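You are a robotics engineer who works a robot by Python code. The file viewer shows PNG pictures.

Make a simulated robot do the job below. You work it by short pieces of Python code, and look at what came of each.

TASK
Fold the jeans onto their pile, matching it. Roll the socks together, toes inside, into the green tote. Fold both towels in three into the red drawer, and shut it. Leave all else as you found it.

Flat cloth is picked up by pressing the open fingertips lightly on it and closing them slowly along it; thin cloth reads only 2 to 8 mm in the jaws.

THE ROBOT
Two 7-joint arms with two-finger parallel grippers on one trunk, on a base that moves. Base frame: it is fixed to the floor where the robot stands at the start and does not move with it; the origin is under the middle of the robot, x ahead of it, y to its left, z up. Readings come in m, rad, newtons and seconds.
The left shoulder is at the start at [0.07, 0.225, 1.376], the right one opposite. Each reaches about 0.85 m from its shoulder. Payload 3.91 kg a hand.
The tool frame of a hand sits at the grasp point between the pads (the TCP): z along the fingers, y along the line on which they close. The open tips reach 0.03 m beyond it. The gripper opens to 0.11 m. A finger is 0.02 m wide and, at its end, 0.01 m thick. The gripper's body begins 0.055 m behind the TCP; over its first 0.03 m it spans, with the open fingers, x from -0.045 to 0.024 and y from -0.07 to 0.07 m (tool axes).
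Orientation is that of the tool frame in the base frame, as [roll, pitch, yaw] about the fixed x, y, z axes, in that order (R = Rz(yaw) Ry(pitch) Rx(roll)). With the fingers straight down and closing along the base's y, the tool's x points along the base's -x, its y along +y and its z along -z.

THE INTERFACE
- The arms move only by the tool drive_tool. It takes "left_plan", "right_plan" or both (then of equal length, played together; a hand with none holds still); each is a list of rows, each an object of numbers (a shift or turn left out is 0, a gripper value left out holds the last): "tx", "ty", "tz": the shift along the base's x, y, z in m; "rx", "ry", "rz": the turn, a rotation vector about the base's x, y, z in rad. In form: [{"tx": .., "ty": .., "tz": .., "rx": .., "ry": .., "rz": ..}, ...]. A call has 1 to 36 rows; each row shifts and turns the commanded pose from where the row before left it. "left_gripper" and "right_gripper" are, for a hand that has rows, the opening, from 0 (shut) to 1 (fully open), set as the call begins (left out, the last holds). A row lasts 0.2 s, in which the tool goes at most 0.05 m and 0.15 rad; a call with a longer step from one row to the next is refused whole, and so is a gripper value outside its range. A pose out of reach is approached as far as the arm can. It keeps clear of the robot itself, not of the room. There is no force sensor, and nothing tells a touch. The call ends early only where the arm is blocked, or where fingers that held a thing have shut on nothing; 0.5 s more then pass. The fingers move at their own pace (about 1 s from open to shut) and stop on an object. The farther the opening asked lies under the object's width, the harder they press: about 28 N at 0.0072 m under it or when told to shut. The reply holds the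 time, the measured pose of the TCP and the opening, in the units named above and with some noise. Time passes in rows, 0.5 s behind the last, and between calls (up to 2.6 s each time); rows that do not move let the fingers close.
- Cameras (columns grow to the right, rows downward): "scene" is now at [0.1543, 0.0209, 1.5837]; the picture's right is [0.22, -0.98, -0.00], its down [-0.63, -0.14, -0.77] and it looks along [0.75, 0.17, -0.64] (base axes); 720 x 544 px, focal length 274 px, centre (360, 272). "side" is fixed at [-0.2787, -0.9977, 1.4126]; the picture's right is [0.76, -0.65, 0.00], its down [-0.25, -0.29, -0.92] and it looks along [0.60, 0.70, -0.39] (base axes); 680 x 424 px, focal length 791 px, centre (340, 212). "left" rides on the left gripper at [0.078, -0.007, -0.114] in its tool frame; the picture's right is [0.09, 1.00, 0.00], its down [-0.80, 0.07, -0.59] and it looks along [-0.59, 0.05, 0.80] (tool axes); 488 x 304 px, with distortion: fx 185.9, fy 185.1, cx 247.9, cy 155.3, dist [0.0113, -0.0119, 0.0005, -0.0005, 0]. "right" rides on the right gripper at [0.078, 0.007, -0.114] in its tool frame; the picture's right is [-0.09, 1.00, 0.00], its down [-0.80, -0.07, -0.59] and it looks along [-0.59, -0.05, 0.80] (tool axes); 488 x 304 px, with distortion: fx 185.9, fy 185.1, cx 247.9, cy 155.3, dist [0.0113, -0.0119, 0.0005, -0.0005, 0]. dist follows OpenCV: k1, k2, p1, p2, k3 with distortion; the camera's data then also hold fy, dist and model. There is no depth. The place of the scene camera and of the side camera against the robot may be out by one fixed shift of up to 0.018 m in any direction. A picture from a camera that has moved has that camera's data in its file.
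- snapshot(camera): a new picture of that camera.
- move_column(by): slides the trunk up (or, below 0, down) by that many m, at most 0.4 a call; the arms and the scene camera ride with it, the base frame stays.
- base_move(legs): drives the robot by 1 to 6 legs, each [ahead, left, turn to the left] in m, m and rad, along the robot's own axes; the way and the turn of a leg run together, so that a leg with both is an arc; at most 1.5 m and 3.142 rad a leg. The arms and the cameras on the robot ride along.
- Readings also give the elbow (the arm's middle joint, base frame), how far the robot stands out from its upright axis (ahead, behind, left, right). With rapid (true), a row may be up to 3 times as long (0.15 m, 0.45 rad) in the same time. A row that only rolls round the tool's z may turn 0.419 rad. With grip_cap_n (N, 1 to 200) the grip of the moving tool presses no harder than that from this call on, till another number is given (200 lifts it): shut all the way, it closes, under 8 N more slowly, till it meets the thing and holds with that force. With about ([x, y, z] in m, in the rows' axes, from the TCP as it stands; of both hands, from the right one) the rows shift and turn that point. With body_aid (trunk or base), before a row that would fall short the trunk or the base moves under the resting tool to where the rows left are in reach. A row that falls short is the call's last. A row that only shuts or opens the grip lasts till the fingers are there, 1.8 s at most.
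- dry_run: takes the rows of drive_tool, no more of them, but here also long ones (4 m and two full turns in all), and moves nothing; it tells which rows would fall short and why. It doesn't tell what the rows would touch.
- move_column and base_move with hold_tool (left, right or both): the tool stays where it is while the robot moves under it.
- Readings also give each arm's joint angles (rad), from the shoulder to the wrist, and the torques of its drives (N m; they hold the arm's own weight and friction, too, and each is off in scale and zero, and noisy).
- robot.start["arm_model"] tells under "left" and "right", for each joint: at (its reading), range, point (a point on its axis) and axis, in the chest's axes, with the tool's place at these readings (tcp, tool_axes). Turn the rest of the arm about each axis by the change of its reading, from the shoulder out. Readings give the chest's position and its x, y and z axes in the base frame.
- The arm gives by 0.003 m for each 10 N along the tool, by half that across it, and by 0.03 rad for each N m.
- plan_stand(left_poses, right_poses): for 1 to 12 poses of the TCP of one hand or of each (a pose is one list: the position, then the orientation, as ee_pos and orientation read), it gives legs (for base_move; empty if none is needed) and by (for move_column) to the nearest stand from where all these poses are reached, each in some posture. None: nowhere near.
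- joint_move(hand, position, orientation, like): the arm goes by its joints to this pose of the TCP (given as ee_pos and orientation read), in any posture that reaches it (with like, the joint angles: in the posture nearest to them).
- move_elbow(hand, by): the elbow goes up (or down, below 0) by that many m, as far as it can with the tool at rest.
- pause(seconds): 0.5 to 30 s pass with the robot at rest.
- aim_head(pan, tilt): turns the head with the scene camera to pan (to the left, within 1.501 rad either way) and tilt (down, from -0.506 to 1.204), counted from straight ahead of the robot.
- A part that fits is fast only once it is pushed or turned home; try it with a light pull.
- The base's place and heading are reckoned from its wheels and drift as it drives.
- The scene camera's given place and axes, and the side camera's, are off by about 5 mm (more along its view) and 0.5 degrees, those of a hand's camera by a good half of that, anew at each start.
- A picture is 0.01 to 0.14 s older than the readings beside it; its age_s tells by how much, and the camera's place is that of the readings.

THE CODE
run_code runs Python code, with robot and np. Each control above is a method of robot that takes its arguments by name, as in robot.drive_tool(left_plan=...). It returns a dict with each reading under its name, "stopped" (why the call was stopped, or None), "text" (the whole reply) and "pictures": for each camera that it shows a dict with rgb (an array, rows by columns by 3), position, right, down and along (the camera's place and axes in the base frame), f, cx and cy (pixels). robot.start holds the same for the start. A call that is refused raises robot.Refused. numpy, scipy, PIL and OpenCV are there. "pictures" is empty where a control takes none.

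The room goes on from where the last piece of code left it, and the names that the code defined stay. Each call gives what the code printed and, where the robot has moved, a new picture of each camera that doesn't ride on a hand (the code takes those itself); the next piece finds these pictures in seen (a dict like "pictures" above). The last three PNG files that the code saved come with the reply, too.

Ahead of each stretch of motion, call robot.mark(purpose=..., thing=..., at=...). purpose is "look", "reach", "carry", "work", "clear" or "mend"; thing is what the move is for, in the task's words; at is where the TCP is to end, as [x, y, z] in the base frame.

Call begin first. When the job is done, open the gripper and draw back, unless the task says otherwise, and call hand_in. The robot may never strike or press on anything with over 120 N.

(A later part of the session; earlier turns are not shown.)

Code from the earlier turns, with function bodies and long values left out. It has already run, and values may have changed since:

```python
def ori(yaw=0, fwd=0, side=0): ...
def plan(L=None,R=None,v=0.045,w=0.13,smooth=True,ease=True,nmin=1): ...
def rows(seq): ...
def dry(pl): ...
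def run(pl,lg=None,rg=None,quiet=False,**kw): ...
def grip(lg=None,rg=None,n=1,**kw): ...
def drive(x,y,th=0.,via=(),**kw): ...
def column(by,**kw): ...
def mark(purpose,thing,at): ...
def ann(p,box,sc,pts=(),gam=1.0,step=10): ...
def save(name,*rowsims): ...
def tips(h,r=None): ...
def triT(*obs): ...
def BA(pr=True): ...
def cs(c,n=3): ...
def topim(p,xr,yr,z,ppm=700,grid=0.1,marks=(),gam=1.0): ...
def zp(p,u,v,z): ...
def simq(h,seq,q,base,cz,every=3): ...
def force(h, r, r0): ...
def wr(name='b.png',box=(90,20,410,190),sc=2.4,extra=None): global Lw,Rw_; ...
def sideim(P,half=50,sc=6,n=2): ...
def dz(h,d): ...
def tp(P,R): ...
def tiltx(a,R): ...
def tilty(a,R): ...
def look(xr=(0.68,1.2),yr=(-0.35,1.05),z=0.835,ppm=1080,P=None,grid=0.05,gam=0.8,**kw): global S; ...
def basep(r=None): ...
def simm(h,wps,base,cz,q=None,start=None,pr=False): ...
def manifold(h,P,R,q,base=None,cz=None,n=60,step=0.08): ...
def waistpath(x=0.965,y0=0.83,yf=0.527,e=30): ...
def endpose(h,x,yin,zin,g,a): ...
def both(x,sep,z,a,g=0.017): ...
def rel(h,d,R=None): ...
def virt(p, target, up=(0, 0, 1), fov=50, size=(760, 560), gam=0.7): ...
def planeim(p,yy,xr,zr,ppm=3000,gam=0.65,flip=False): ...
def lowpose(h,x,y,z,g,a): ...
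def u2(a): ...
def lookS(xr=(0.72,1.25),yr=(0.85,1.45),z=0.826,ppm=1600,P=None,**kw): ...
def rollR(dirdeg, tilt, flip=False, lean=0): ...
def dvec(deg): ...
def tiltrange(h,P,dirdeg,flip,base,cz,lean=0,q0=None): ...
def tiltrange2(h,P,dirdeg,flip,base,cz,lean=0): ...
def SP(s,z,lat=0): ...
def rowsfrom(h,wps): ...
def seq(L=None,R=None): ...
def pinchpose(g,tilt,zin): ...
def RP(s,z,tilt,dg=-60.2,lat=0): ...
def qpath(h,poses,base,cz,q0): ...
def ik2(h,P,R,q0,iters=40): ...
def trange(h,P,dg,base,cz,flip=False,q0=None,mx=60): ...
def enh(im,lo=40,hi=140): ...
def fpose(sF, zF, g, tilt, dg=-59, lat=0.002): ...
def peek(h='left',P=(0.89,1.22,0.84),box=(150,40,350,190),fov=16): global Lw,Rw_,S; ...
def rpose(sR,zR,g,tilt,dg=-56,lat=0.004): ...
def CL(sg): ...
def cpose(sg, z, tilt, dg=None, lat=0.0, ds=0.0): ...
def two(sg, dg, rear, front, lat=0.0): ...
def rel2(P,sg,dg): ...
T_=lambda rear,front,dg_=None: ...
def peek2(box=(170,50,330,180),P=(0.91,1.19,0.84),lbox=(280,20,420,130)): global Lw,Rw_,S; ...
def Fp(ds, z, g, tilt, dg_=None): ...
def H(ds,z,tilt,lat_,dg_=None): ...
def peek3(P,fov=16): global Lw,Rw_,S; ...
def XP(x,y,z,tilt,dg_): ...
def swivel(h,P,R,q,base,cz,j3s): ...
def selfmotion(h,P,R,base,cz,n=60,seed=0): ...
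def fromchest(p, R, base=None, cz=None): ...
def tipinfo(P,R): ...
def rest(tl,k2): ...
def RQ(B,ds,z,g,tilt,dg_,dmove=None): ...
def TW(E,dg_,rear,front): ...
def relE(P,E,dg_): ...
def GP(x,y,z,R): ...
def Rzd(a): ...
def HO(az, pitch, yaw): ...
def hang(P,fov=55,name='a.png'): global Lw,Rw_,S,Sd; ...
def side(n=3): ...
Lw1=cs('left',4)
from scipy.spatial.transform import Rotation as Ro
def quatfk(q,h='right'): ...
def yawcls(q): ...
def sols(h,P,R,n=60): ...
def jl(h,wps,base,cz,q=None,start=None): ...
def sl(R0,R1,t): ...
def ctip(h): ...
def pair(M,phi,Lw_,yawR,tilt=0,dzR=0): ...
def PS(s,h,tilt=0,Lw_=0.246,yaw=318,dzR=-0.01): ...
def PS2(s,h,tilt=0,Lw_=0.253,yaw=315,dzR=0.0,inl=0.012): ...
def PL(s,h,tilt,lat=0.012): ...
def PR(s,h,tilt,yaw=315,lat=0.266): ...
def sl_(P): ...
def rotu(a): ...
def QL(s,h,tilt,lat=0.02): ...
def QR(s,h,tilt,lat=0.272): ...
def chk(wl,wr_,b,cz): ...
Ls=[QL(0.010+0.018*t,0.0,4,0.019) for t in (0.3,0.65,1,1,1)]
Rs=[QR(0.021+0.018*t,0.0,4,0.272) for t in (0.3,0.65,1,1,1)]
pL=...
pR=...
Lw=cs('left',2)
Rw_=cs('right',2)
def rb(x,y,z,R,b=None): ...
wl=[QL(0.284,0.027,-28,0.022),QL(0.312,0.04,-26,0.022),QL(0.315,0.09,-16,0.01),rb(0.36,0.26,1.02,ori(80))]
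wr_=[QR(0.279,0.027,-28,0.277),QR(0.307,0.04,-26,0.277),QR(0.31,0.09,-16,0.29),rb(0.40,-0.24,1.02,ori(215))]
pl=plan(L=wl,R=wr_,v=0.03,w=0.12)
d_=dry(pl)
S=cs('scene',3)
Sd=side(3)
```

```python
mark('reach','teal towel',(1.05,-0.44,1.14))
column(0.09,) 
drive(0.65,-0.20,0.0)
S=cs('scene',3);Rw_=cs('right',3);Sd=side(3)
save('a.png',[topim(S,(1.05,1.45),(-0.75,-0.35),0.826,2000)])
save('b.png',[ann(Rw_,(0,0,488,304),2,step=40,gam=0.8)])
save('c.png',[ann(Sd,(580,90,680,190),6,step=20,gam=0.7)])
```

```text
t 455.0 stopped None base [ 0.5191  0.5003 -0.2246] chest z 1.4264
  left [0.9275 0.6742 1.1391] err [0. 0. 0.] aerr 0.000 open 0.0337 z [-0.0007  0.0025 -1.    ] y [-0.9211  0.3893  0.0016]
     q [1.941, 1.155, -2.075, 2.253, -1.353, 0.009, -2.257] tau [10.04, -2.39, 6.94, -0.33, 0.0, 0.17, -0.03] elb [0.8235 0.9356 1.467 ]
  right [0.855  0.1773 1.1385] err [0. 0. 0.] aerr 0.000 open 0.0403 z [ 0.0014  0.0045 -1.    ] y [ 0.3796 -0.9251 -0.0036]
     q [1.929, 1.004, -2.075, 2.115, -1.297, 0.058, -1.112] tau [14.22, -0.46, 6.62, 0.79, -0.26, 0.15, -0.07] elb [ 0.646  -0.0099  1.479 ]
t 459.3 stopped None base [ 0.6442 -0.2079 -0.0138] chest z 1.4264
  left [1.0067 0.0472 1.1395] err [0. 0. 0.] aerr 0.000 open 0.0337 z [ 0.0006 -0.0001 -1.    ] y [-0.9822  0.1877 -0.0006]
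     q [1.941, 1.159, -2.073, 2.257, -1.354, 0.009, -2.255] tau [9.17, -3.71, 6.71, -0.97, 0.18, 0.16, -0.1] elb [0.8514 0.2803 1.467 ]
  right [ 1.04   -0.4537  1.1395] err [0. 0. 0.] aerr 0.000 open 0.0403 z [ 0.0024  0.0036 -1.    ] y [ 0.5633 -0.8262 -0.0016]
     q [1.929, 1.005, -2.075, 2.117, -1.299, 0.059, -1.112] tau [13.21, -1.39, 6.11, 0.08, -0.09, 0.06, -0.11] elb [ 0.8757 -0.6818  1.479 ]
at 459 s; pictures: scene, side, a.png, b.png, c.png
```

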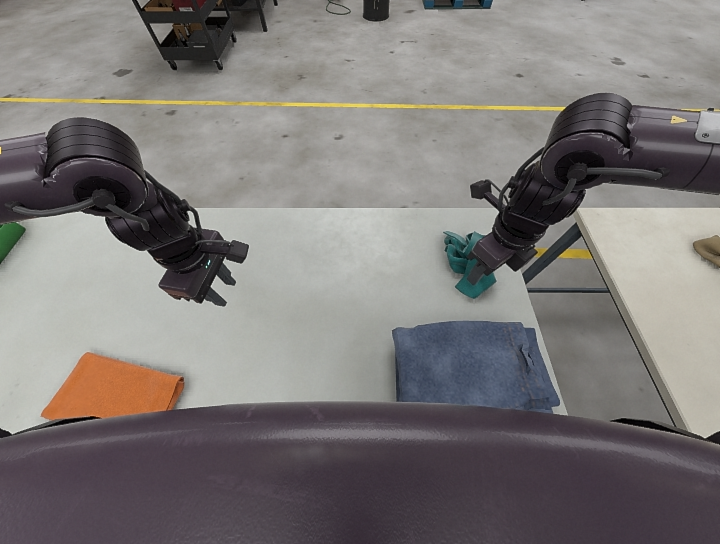

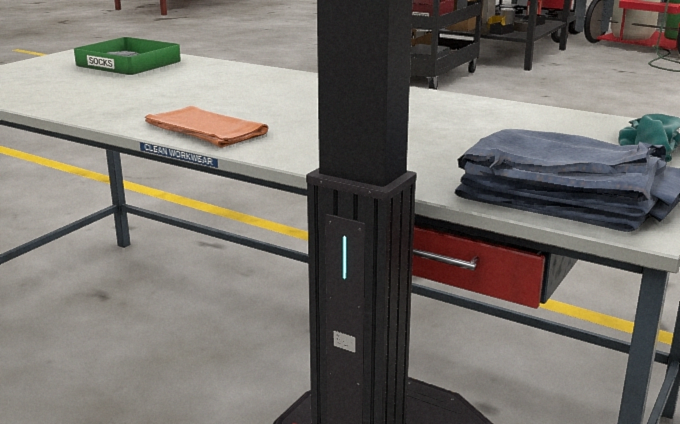

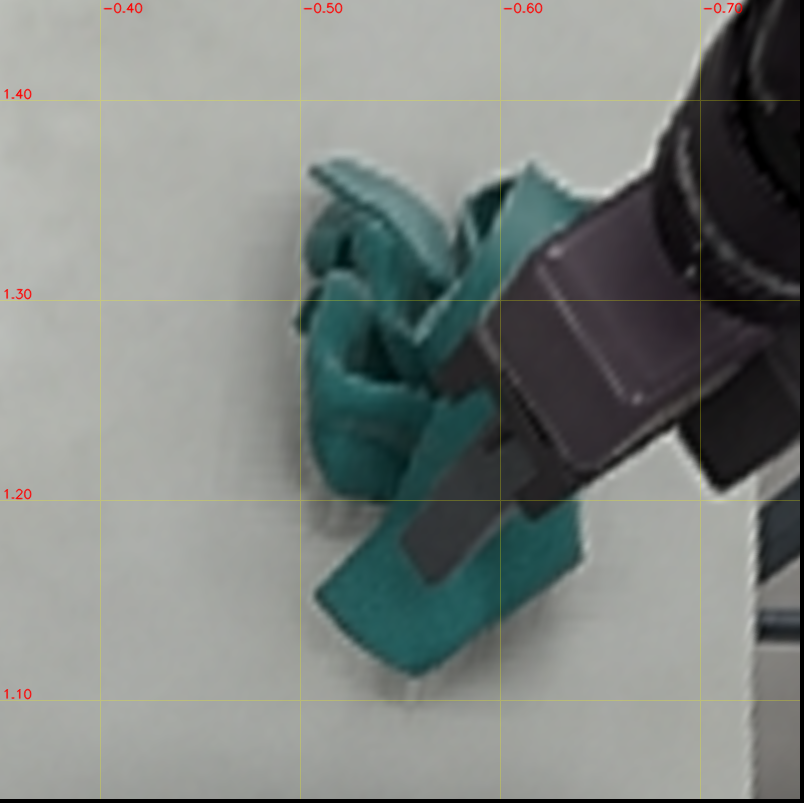

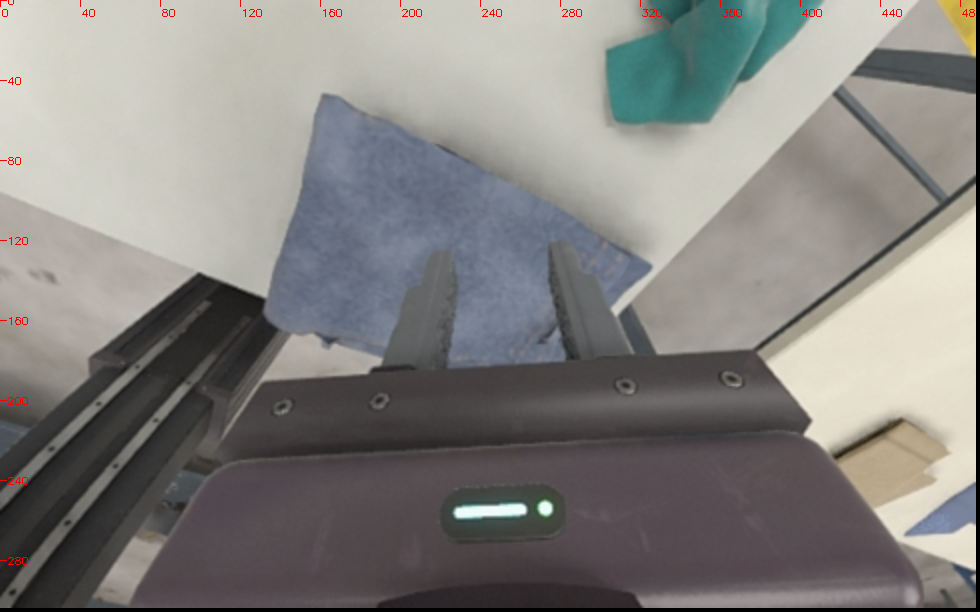

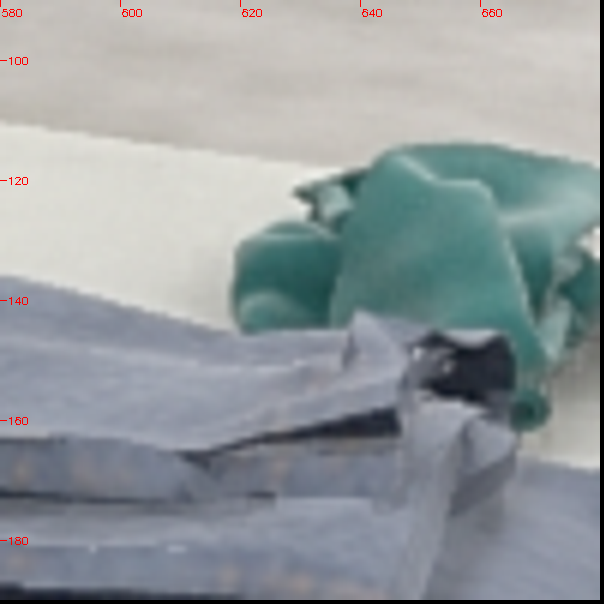

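```python
Rw0=Rw_
print(zp(Rw_,303,25,0.826), triT((Rw_,303,25),(S,454.5,286.5)))
def tiltv(axis,a,R): return Ro.from_rotvec(np.radians(a)*np.array(axis,float)).as_matrix()@R
RT=tiltv((1,0,0),-4,ori(180));print(RT[:,2])
mark('reach','teal towel, corner',(1.15,-0.52,0.852))
pl=plan(R=[GP(1.11,-0.49,1.03,ori(195)),GP(1.148,-0.515,0.90,RT)],v=0.04)
d_=dry(pl);print(d_['text'][:300])
print(simm('right',[GP(1.11,-0.49,1.03,ori(195)),GP(1.148,-0.515,0.822,RT)],tuple(basep()),1.426))
if 'every row' in d_['text']: run(pl,rg=0.05)
S=cs('scene',3);Rw_=cs('right',3)
save('a.png',[topim(Rw_,(1.05,1.3),(-0.68,-0.43),0.826,3000)])
save('b.png',[ann(Rw_,(0,0,488,304),2,step=40,gam=0.8)])
```

```text
[ 1.1516 -0.5042  0.826 ] (array([ 1.1508, -0.5033,  0.8322]), [0.0004, 0.0004])
[ 0.     -0.0698 -0.9976]
DRY 9 rows: every row is in reach
every row is in reach
(array([ 1.2096,  0.4931, -2.1784,  0.9647, -0.7876,  0.0723, -0.9579]), np.float64(6.726076431082343e-05), array([ 0.3166, -0.3517, -0.1055]))
t 461.5 stopped None base [ 0.6457 -0.2093 -0.0139] chest z 1.4262
  left [1.0073 0.046  1.1396] err [ 0.6059 -1.2012  0.1   ] aerr 0.000 open 0.0337 z [ 0.0006 -0.0001 -1.    ] y [-0.9822  0.1877 -0.0006]
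     q [1.943, 1.161, -2.073, 2.258, -1.354, 0.009, -2.253] tau [9.54, -3.29, 6.61, -0.9, 0.14, 0.16, -0.06] elb [0.8505 0.2806 1.467 ]
  right [ 1.1479 -0.5146  0.9283] err [-0.1218 -1.6624 -1.6269] aerr 0.003 open 0.0502 z [-0.0019 -0.0685 -0.9976] y [ 0.0015 -0.9976  0.0685]
     q [1.403, 0.656, -2.145, 1.272, -0.925, 0.0, -0.911] tau [18.97, 2.09, 4.75, 0.34, -0.15, -0.1, -0.13] elb [ 0.9517 -0.6082  1.374 ]
at 461 s; pictures: scene, side, a.png, b.png
```

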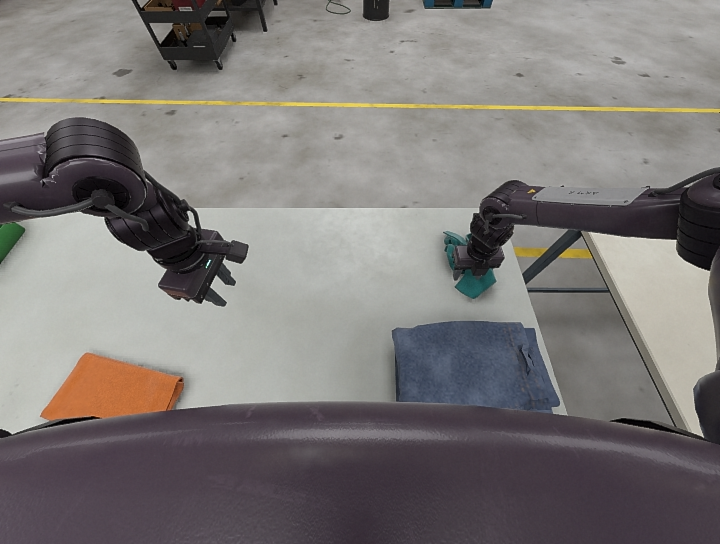

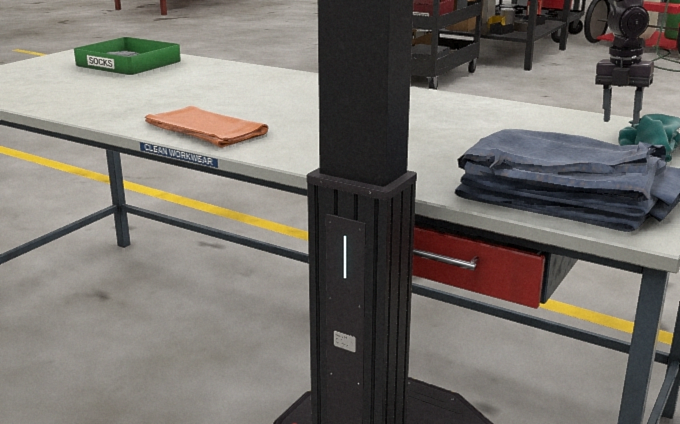

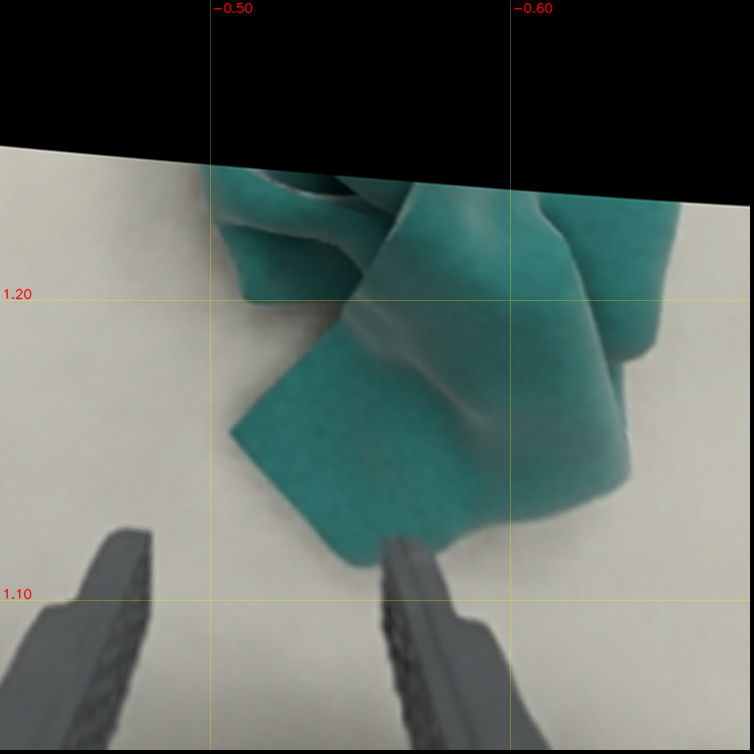

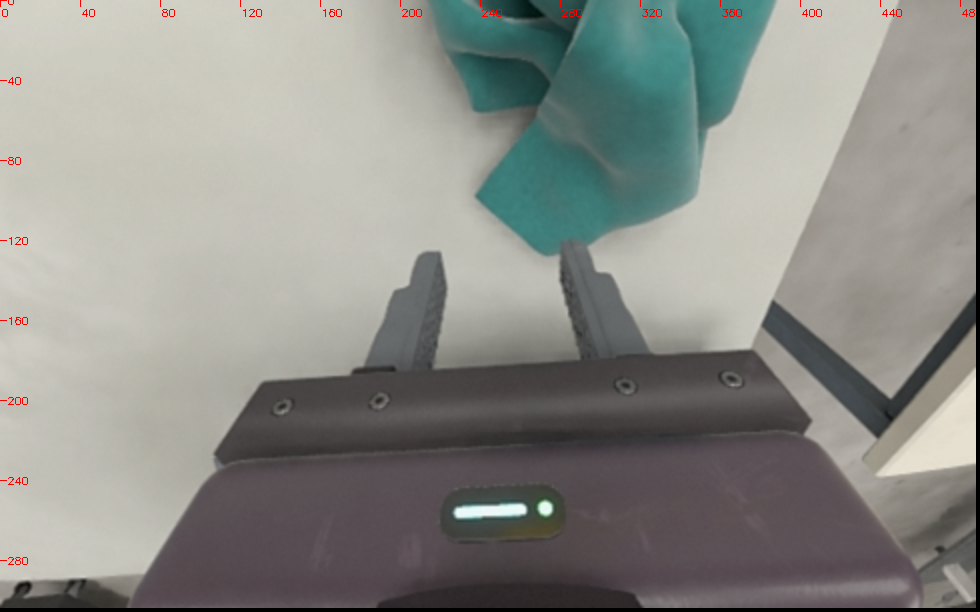

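```python
print(triT((Rw0,303,25),(Rw_,237.5,98.5)),triT((S,454.5,286.5),(Rw_,237.5,98.5)))
print(triT((Rw0,308,61),(Rw_,272,127)))
save('a.png',[ann(Rw_,(200,20,360,140),6,step=10,gam=0.6)])
save('b.png',[ann(Rw0,(280,0,400,80),8,step=10,gam=0.6)])
save('c.png',[ann(Lw1,(170,90,260,140),10,step=10,gam=0.6)])
```

```text
(array([ 1.1524, -0.5063,  0.817 ]), [0.0002, 0.0002]) (array([ 1.1548, -0.5069,  0.8247]), [0.0003, 0.0003])
(array([ 1.1092, -0.5504,  0.8219]), [0.0032, 0.0032])
at 461 s; pictures: a.png, b.png, c.png
```

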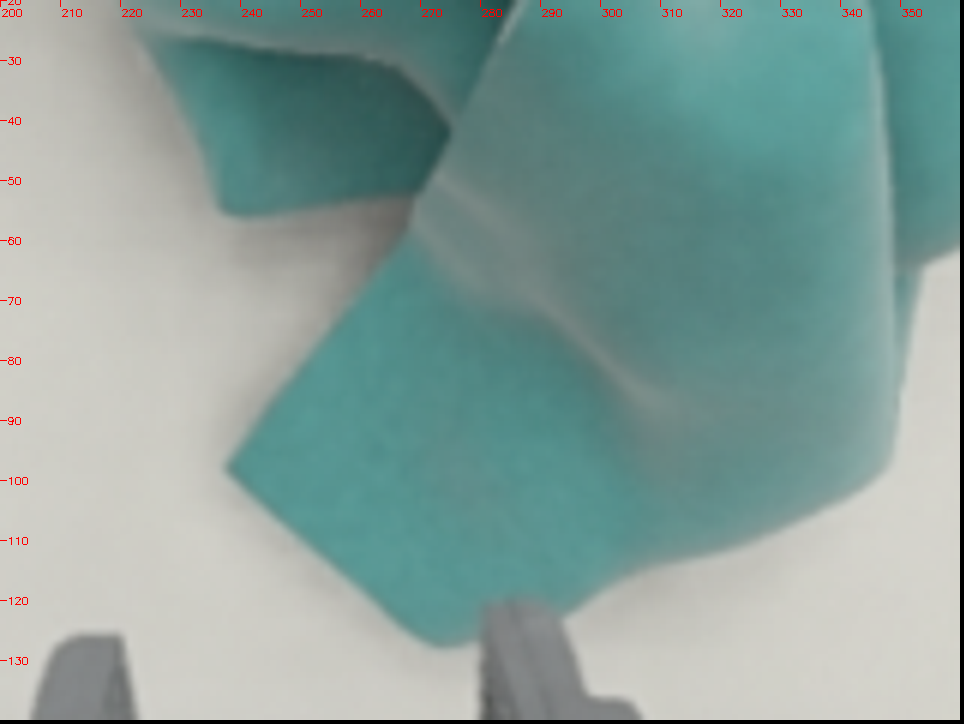

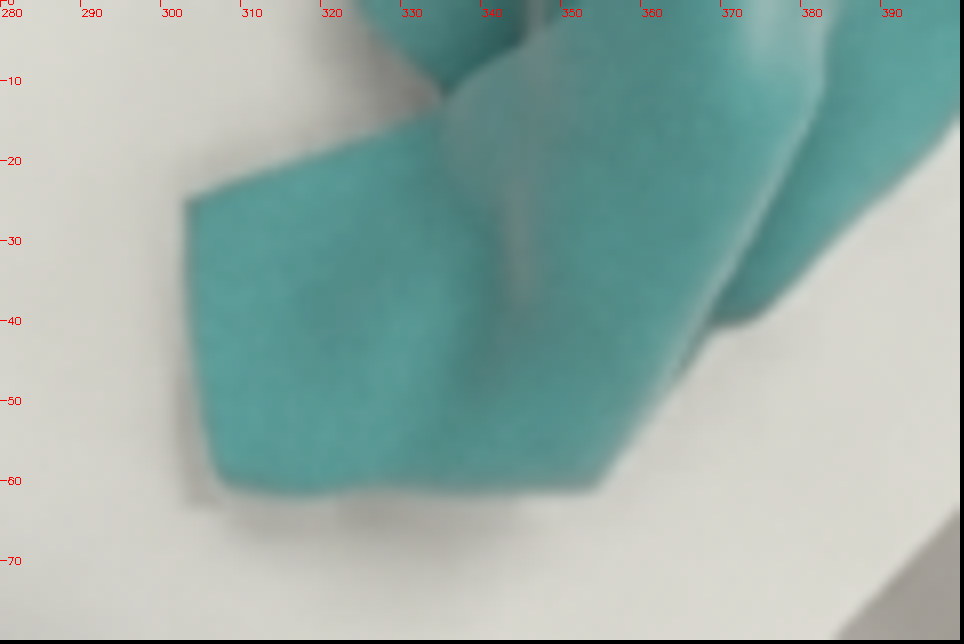

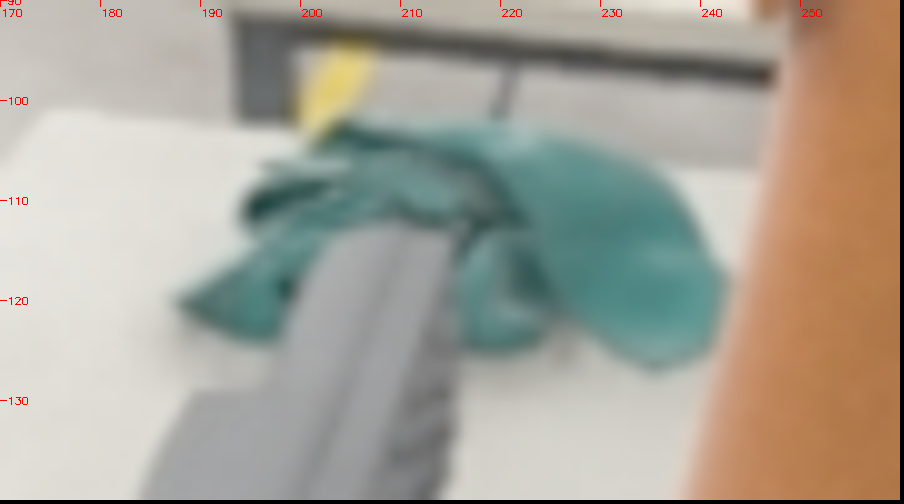

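```python
pl=plan(R=[GP(1.153,-0.521,0.85,RT),GP(1.153,-0.523,0.822,RT)],v=0.02)
run(pl,rg=0.047,quiet=True)
print([np.round(t,4) for t in tips('right')])
Rw_=cs('right',2);im1=ann(Rw_,(150,40,350,190),3,step=20,gam=0.7)
Rs=[GP(1.153,-0.523-0.019*t,0.822,RT) for t in (0.3,0.65,1,1,1)]
run(seq(None,Rs),rg=0,grip_cap_n=18)
Rw_=cs('right',2)
save('a.png',[im1,ann(Rw_,(150,40,350,190),3,step=20,gam=0.7)])
```

```text
[array([ 1.1433, -0.5003,  0.8217]), array([ 1.1434, -0.5475,  0.8251]), array([ 1.1633, -0.5003,  0.8216]), array([ 1.1634, -0.5474,  0.8251])]
t 464.4 stopped None base [ 0.6445 -0.2088 -0.014 ] chest z 1.4262
  left [1.0071 0.0464 1.1396] err [ 0.3952 -0.833   0.1   ] aerr 0.000 open 0.0337 z [ 0.0006 -0.0001 -1.    ] y [-0.9822  0.1877 -0.0006]
     q [1.943, 1.157, -2.073, 2.255, -1.354, 0.009, -2.255] tau [9.62, -2.96, 6.54, -0.61, 0.1, 0.09, -0.03] elb [0.8514 0.2803 1.467 ]
  right [ 1.1542 -0.5427  0.8541] err [ 1.2109 -2.812   2.1731] aerr 0.007 open 0.0121 z [-0.0001 -0.0765 -0.9971] y [-0.0016 -0.9971  0.0765]
     q [1.213, 0.531, -2.169, 0.937, -0.789, 0.089, -1.014] tau [14.71, 1.37, 2.76, 0.76, 0.18, 0.52, -0.09] elb [ 0.955  -0.5769  1.322 ]
at 465 s; pictures: scene, side, a.png
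```

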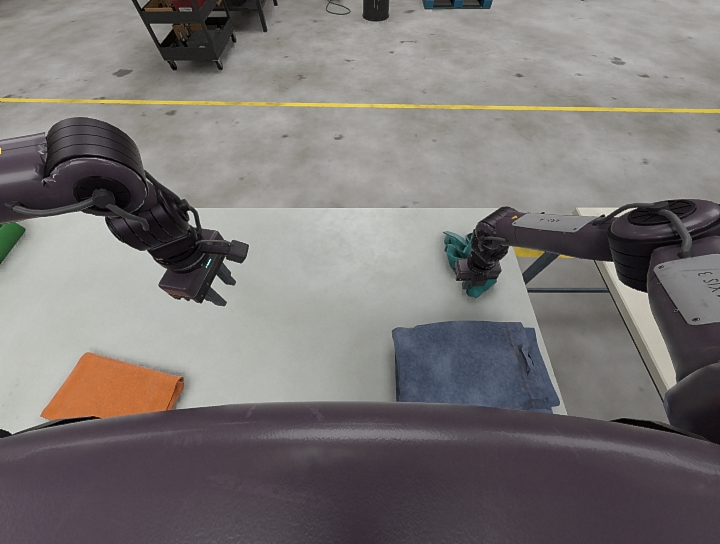

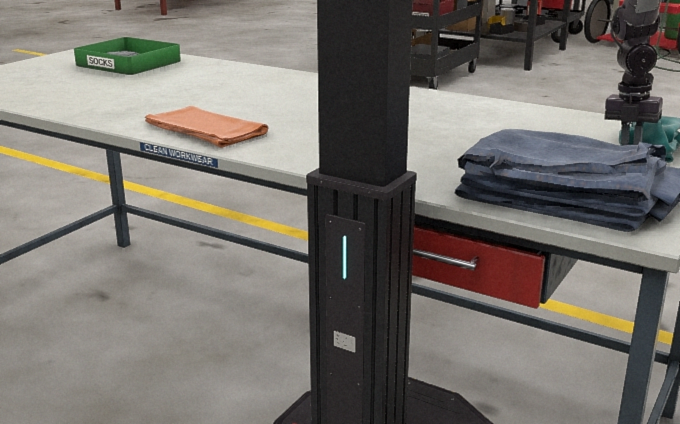

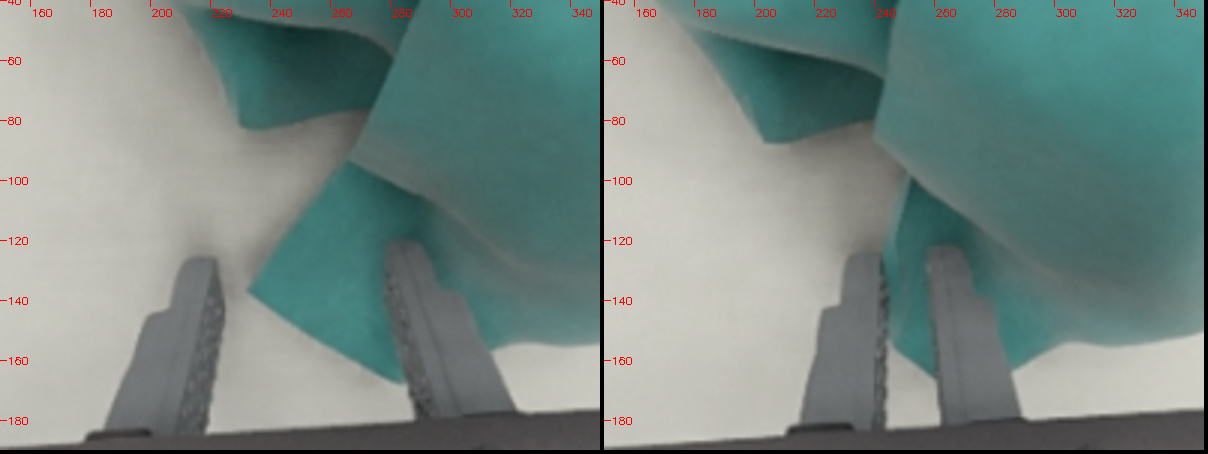

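```python
Rs=[GP(1.153,-0.543,0.8245,RT)]*4
run(seq(None,Rs),rg=0,grip_cap_n=22)
Rw_=cs('right',2)
save('a.png',[ann(Rw_,(190,70,310,190),6,step=20,gam=0.6)])
```

```text
t 466.0 stopped None base [ 0.6451 -0.2091 -0.0138] chest z 1.4262
  left [1.0072 0.0462 1.1397] err [ 0.4654 -0.9557  0.2   ] aerr 0.000 open 0.0337 z [ 0.0006 -0.0001 -1.    ] y [-0.9822  0.1877 -0.0006]
     q [1.943, 1.159, -2.073, 2.257, -1.354, 0.009, -2.253] tau [9.72, -2.97, 6.7, -0.73, 0.12, 0.09, -0.1] elb [0.8514 0.2803 1.467 ]
  right [ 1.1542 -0.5429  0.8548] err [ 1.1584 -2.005   0.3731] aerr 0.002 open 0.0037 z [-0.     -0.0715 -0.9974] y [-0.0006 -0.9974  0.0715]
     q [1.215, 0.538, -2.168, 0.948, -0.787, 0.087, -1.014] tau [16.57, 2.17, 2.59, 0.38, -0.11, 0.27, -0.02] elb [ 0.9545 -0.5789  1.323 ]
at 466 s; pictures: scene, side, a.png
```

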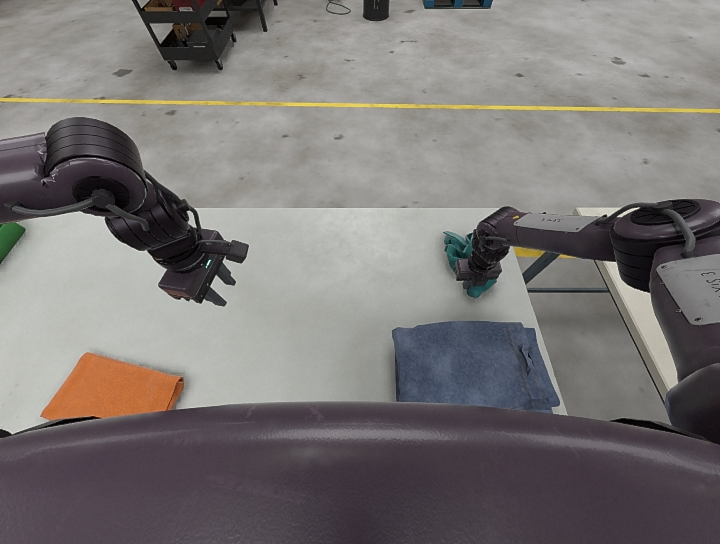

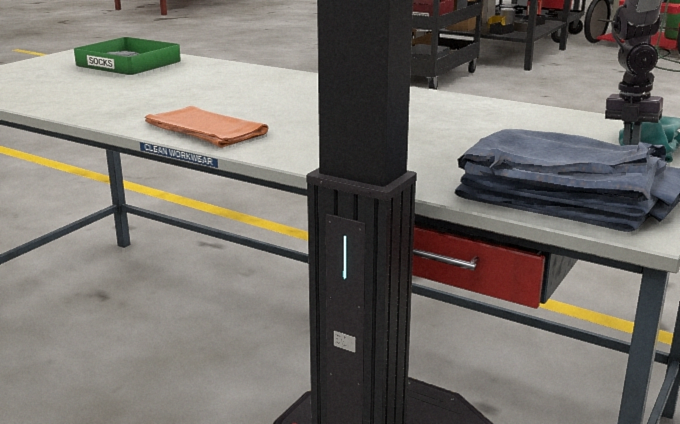

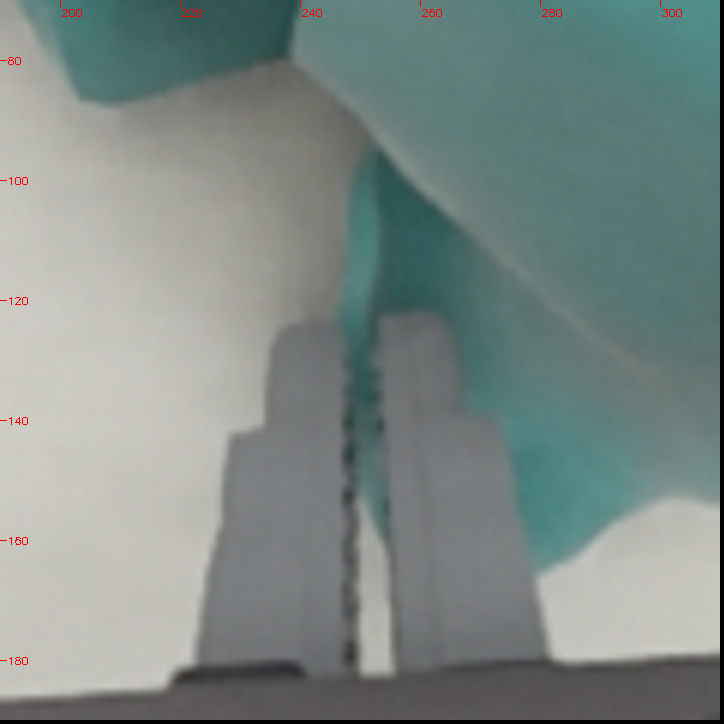

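```python
wr_=[GP(1.17,-0.548,0.90,ori(180)),GP(1.21,-0.545,1.10,HO(0,8,180)),GP(1.21,-0.50,1.30,HO(20,16,180)),GP(1.19,-0.40,1.385,HO(40,20,180)),GP(1.17,-0.29,1.39,HO(50,20,180))]
wl=[rb(0.36,0.26+0.015*k,1.11+0.01*k,ori(80)) for k in range(1,6)]
bb=tuple(basep())
chk([],wr_,bb,1.426)
pl=plan(R=wr_,v=0.042)
d_=dry(pl);print(d_['text'][:300])
```

```text
right 0 [ 1.38  0.66 -2.14  1.1  -0.89  0.15 -1.05] 0.0002
right 1 [ 1.8   0.86 -2.05  1.44 -1.17  0.11 -1.  ] 0.0001
right 2 [ 2.21  0.88 -1.99  1.57 -1.39  0.32 -0.9 ] 0.0001
right 3 [ 2.35  0.74 -1.92  1.6  -1.39  0.52 -0.68] 0.0001
right 4 [ 2.3   0.55 -1.81  1.61 -1.33  0.56 -0.42] 0.0
DRY 20 rows: every row is in reach
every row is in reach
at 466 s; pictures: scene, side
```

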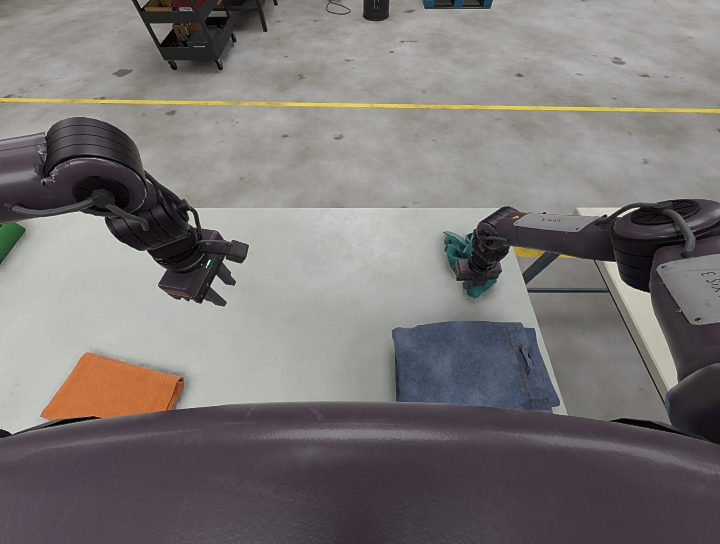

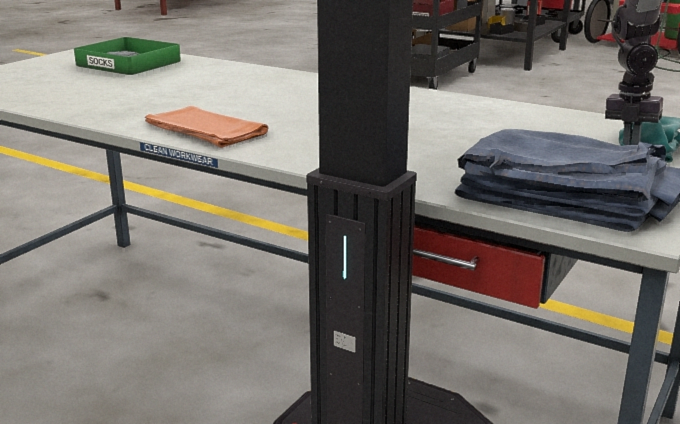

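```python
mark('carry','teal towel: lift it to hang out',wr_[-1][0])
run(pl)
S=cs('scene',1);Lw=cs('left',1);Rw_=cs('right',1)
save('a.png',[Lw['rgb'],Rw_['rgb']])
```

```text
t 471.1 stopped None base [ 0.6455 -0.2087 -0.0138] chest z 1.4259
  left [1.0074 0.0465 1.1394] err [ 0.7372 -0.7187 -0.1   ] aerr 0.000 open 0.0337 z [ 0.0006 -0.0001 -1.    ] y [-0.9822  0.1877 -0.0006]
     q [1.943, 1.159, -2.073, 2.257, -1.354, 0.01, -2.253] tau [9.49, -3.08, 6.65, -0.86, 0.09, 0.1, -0.06] elb [0.8514 0.2803 1.467 ]
  right [ 1.1638 -0.3003  1.4171] err [ 0.3703 -2.4693 -1.0908] aerr 0.003 open 0.0026 z [ 0.218   0.2639 -0.9396] y [ 0.0304 -0.9641 -0.2637]
     q [2.4, 0.55, -1.929, 1.655, -1.225, 0.621, -0.374] tau [17.04, 1.05, 6.66, -3.47, 0.47, 0.01, -0.04] elb [ 0.8934 -0.5788  1.617 ]
at 471 s; pictures: scene, side, a.png
```

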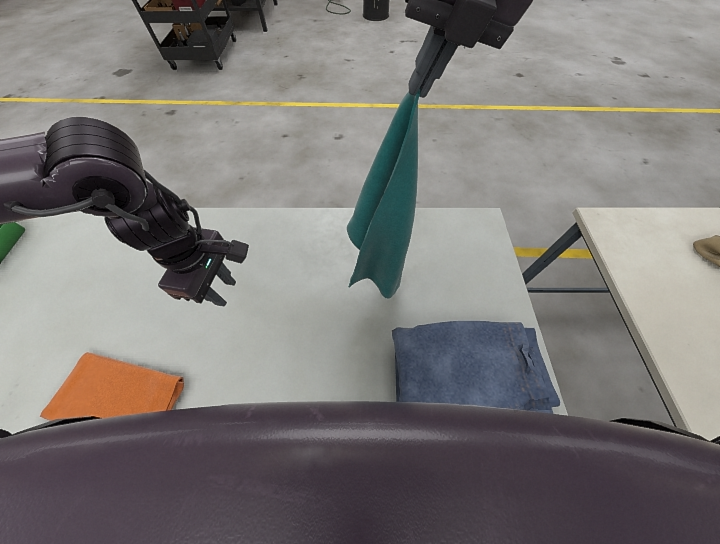

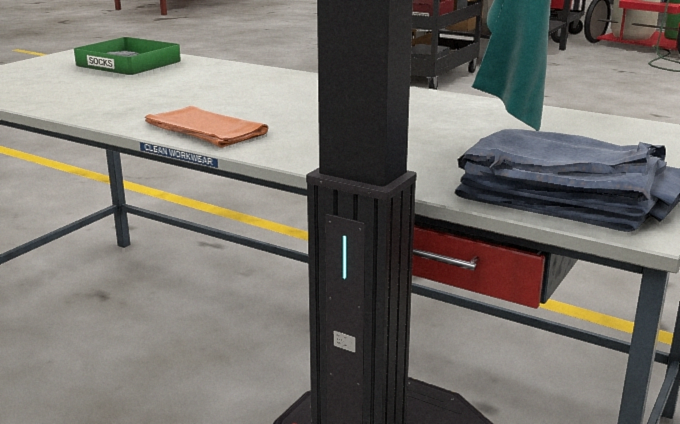

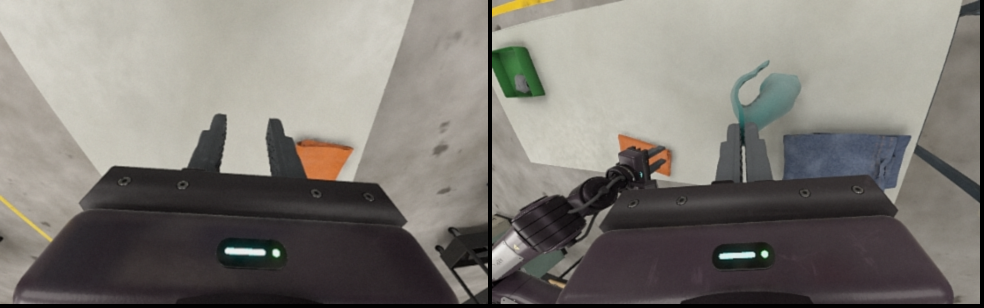

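```python
mark('carry','teal towel to a free part of the table',(1.06,-0.075,1.42))
drive(0.535,0.0,0.0,via=[(0.62,-0.08,0.0)])
S=cs('scene',1);Rw_=cs('right',1);Sd=side(1)
save('a.png',[ann(S,(320,80,460,330),4,step=20,gam=0.6)])
save('b.png',[ann(Rw_,(200,40,340,150),6,step=20,gam=0.8)])
```

```text
t 474.3 stopped None base [0.5302 0.0026 0.001 ] chest z 1.4259
  left [0.8897 0.2624 1.1395] err [0. 0. 0.] aerr 0.000 open 0.0337 z [ 0.0012 -0.0022 -1.    ] y [-0.9851  0.172  -0.0016]
     q [1.943, 1.157, -2.073, 2.255, -1.354, 0.01, -2.255] tau [9.17, -3.64, 7.08, -0.87, 0.27, 0.16, 0.0] elb [0.7326 0.4909 1.467 ]
  right [ 1.0504 -0.081   1.419 ] err [0. 0. 0.] aerr 0.000 open 0.0026 z [ 0.217   0.2642 -0.9398] y [ 0.045  -0.9644 -0.2607]
     q [2.4, 0.546, -1.929, 1.651, -1.227, 0.623, -0.375] tau [15.71, 0.86, 6.06, -4.03, 0.58, -0.01, -0.1] elb [ 0.7874 -0.3665  1.617 ]
at 475 s; pictures: scene, side, a.png, b.png
```

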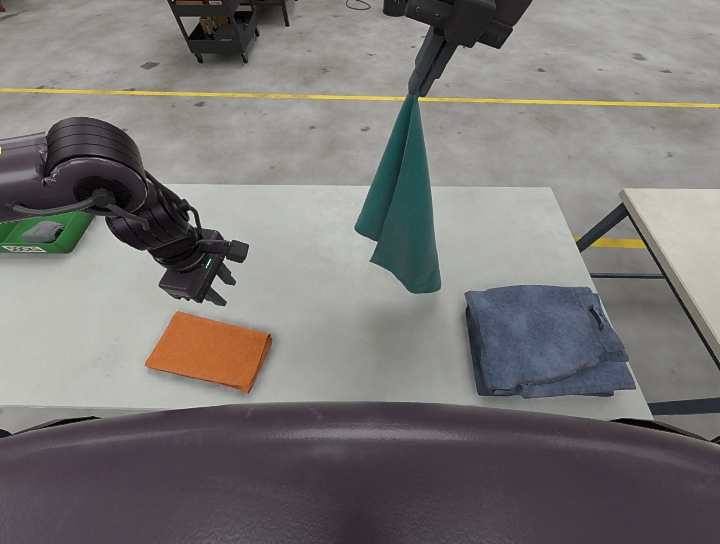

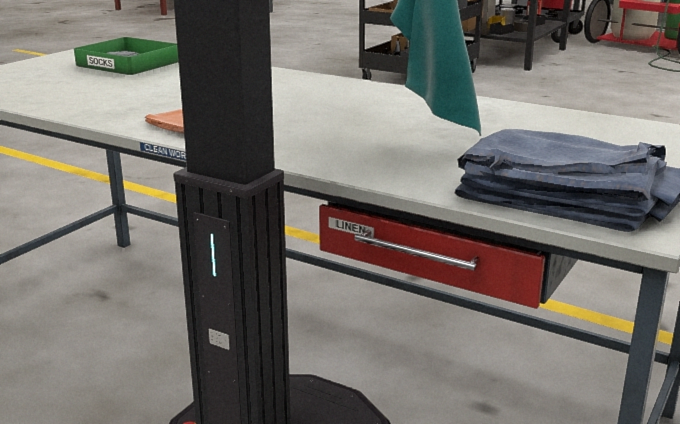

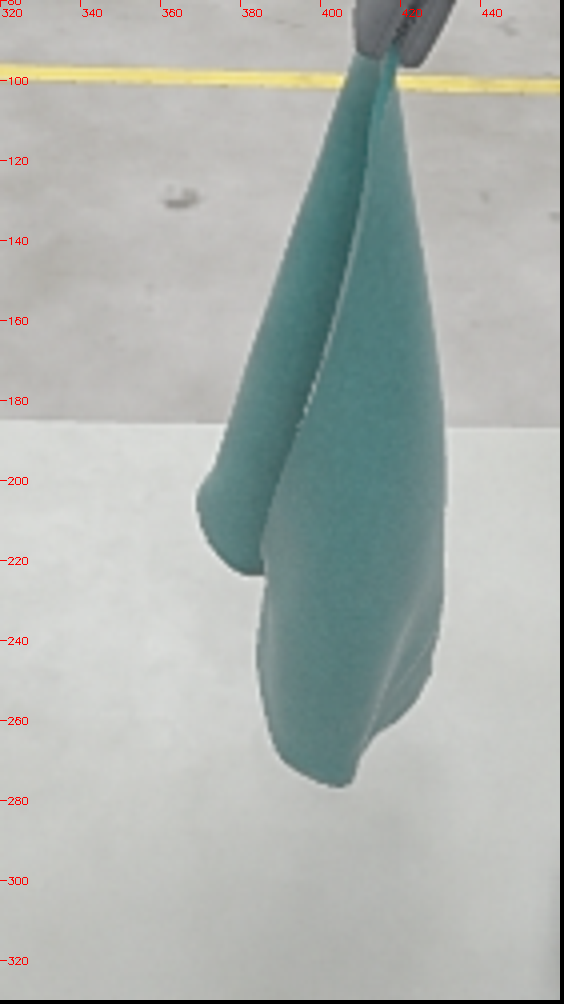

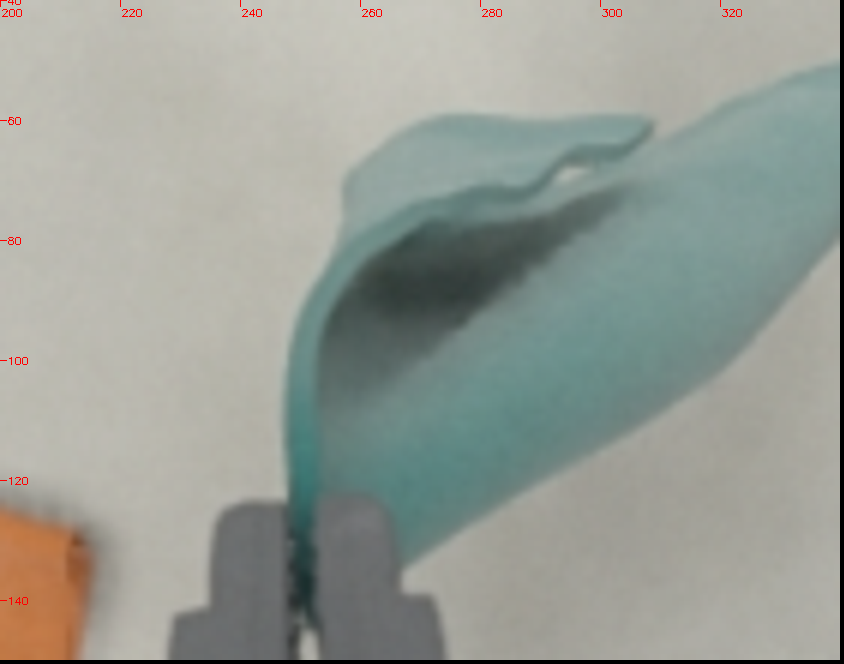

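```python
bb=tuple(basep())
wr_=[GP(1.02,-0.07,1.39,HO(50,14,230)),GP(0.98,-0.07,1.39,HO(50,8,285)),GP(0.95,-0.07,1.39,HO(50,4,335))]
wl=[GP(0.92,0.25,1.12,HO(-105,30,78)),GP(0.96,0.20,1.135,HO(-105,60,76)),GP(0.98,0.14,1.14,HO(-105,88,75))]
chk(wl,wr_,bb,1.426)
pl=plan(L=wl,R=wr_,v=0.04,w=0.12)
d_=dry(pl);print(d_['text'][:300])
```

```text
left 0 [ 1.87  1.29 -2.06  1.93 -1.14  0.49 -2.67] 0.0002
left 1 [ 1.63  1.14 -2.03  1.61 -0.83  1.02 -2.73] 0.0002
left 2 [ 1.16  0.97 -1.71  1.37 -0.44  1.37 -2.53] 0.0001
right 0 [ 2.53  0.47 -2.04  1.71 -1.19  0.75 -1.16] 0.0002
right 1 [ 2.68  0.39 -2.16  1.79 -1.1   0.9  -2.02] 0.0002
right 2 [ 2.81  0.32 -2.26  1.87 -0.96  1.01 -2.79] 0.0002
DRY 25 rows: every row is in reach
every row is in reach
at 477 s; pictures: scene, side
```

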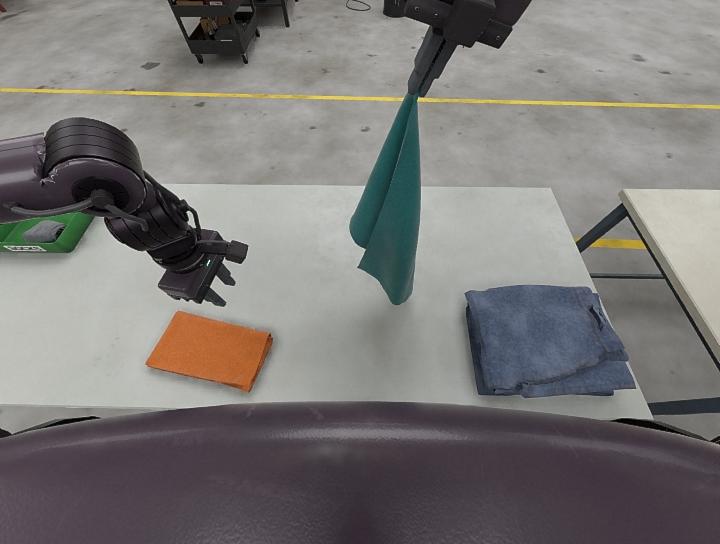

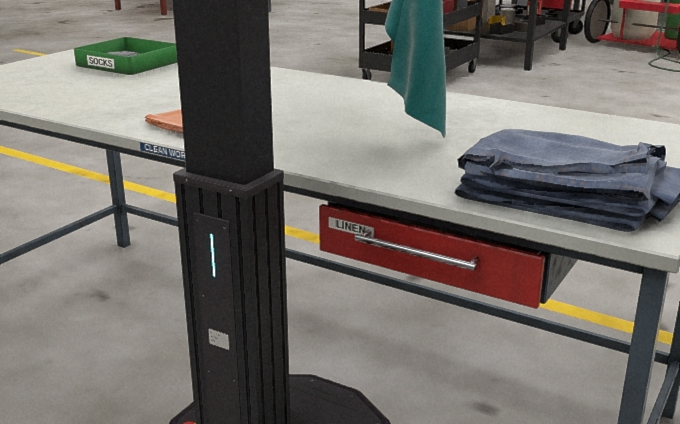

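```python
wr_=[GP(1.02,-0.07,1.39,HO(90,14,230)),GP(0.98,-0.07,1.385,HO(130,8,285)),GP(0.95,-0.07,1.38,HO(180,4,332))]
pl=plan(L=wl,R=wr_,v=0.04,w=0.12)
d_=dry(pl);print(d_['text'][:300])
if 'every row' in d_['text']:
    mark('reach','teal towel, second corner',wl[-1][0])
    run(pl,lg=0.04)
S=cs('scene',1);Lw=cs('left',1);Rw_=cs('right',1)
save('a.png',[Lw['rgb'],Rw_['rgb']])
save('b.png',[ann(S,(300,100,480,380),3,step=20,gam=0.6)])
```

```text
DRY 25 rows: every row is in reach
every row is in reach
t 486.2 stopped None base [ 0.5344 -0.0004  0.0003] chest z 1.4259
  left [0.9904 0.1656 1.1409] err [ 2.6495 -3.3396 -0.147 ] aerr 0.005 open 0.0396 z [-0.2612 -0.9645 -0.0388] y [-0.9652  0.2613  0.0005]
     q [1.155, 0.988, -1.686, 1.389, -0.501, 1.358, -2.578] tau [12.96, 2.69, 7.64, 0.99, 0.73, 0.83, -0.01] elb [0.7684 0.4625 1.351 ]
  right [ 0.955  -0.073   1.4093] err [ 2.9472 -2.9617 -0.6269] aerr 0.002 open 0.0024 z [-0.0686  0.0009 -0.9976] y [ 0.4698  0.8822 -0.0315]
     q [2.758, 0.243, -2.267, 1.784, -1.049, 1.108, -2.82] tau [12.82, 3.73, 2.84, -5.47, -0.12, 0.13, -0.13] elb [ 0.7258 -0.2845  1.695 ]
at 486 s; pictures: scene, side, a.png, b.png
```

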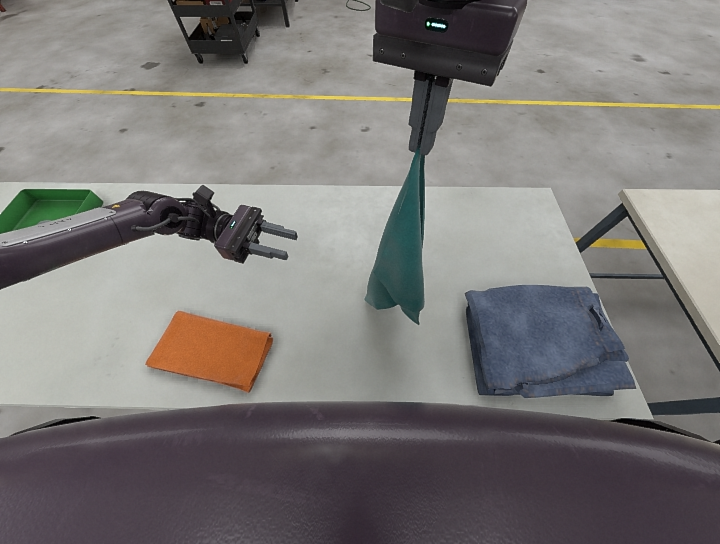

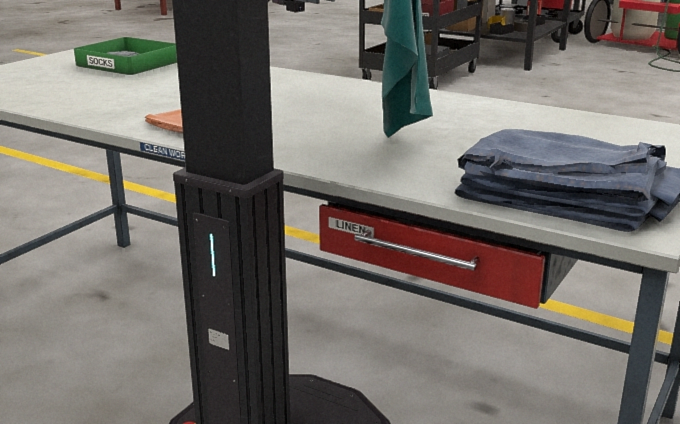

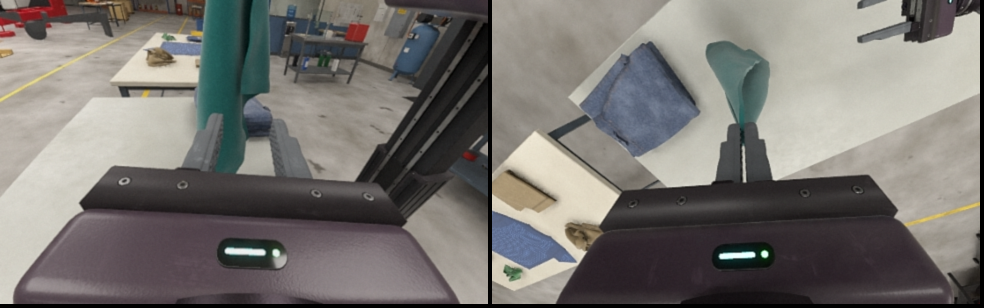

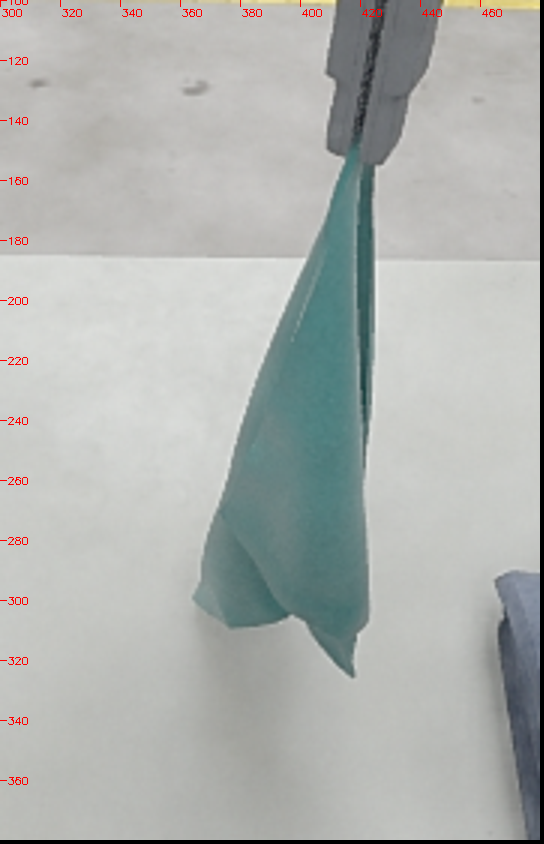

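```python
robot.pause(seconds=3)
S=cs('scene',1);Lw=cs('left',1);Rw_=cs('right',1);Sd=side(1)
S2=cs('scene',1);Lw2=cs('left',1)
save('a.png',[ann(Lw,(170,0,310,180),4,step=20,gam=0.55),ann(Lw2,(170,0,310,180),4,step=20,gam=0.55)])
save('b.png',[ann(S,(340,140,450,340),4,step=20,gam=0.55),ann(S2,(340,140,450,340),4,step=20,gam=0.55)])
save('c.png',[ann(Rw_,(190,20,310,140),5,step=20,gam=0.8),ann(Sd,(360,0,450,150),4,step=20,gam=0.6)])
```

```text
at 490 s; pictures: scene, side, a.png, b.png, c.png
```

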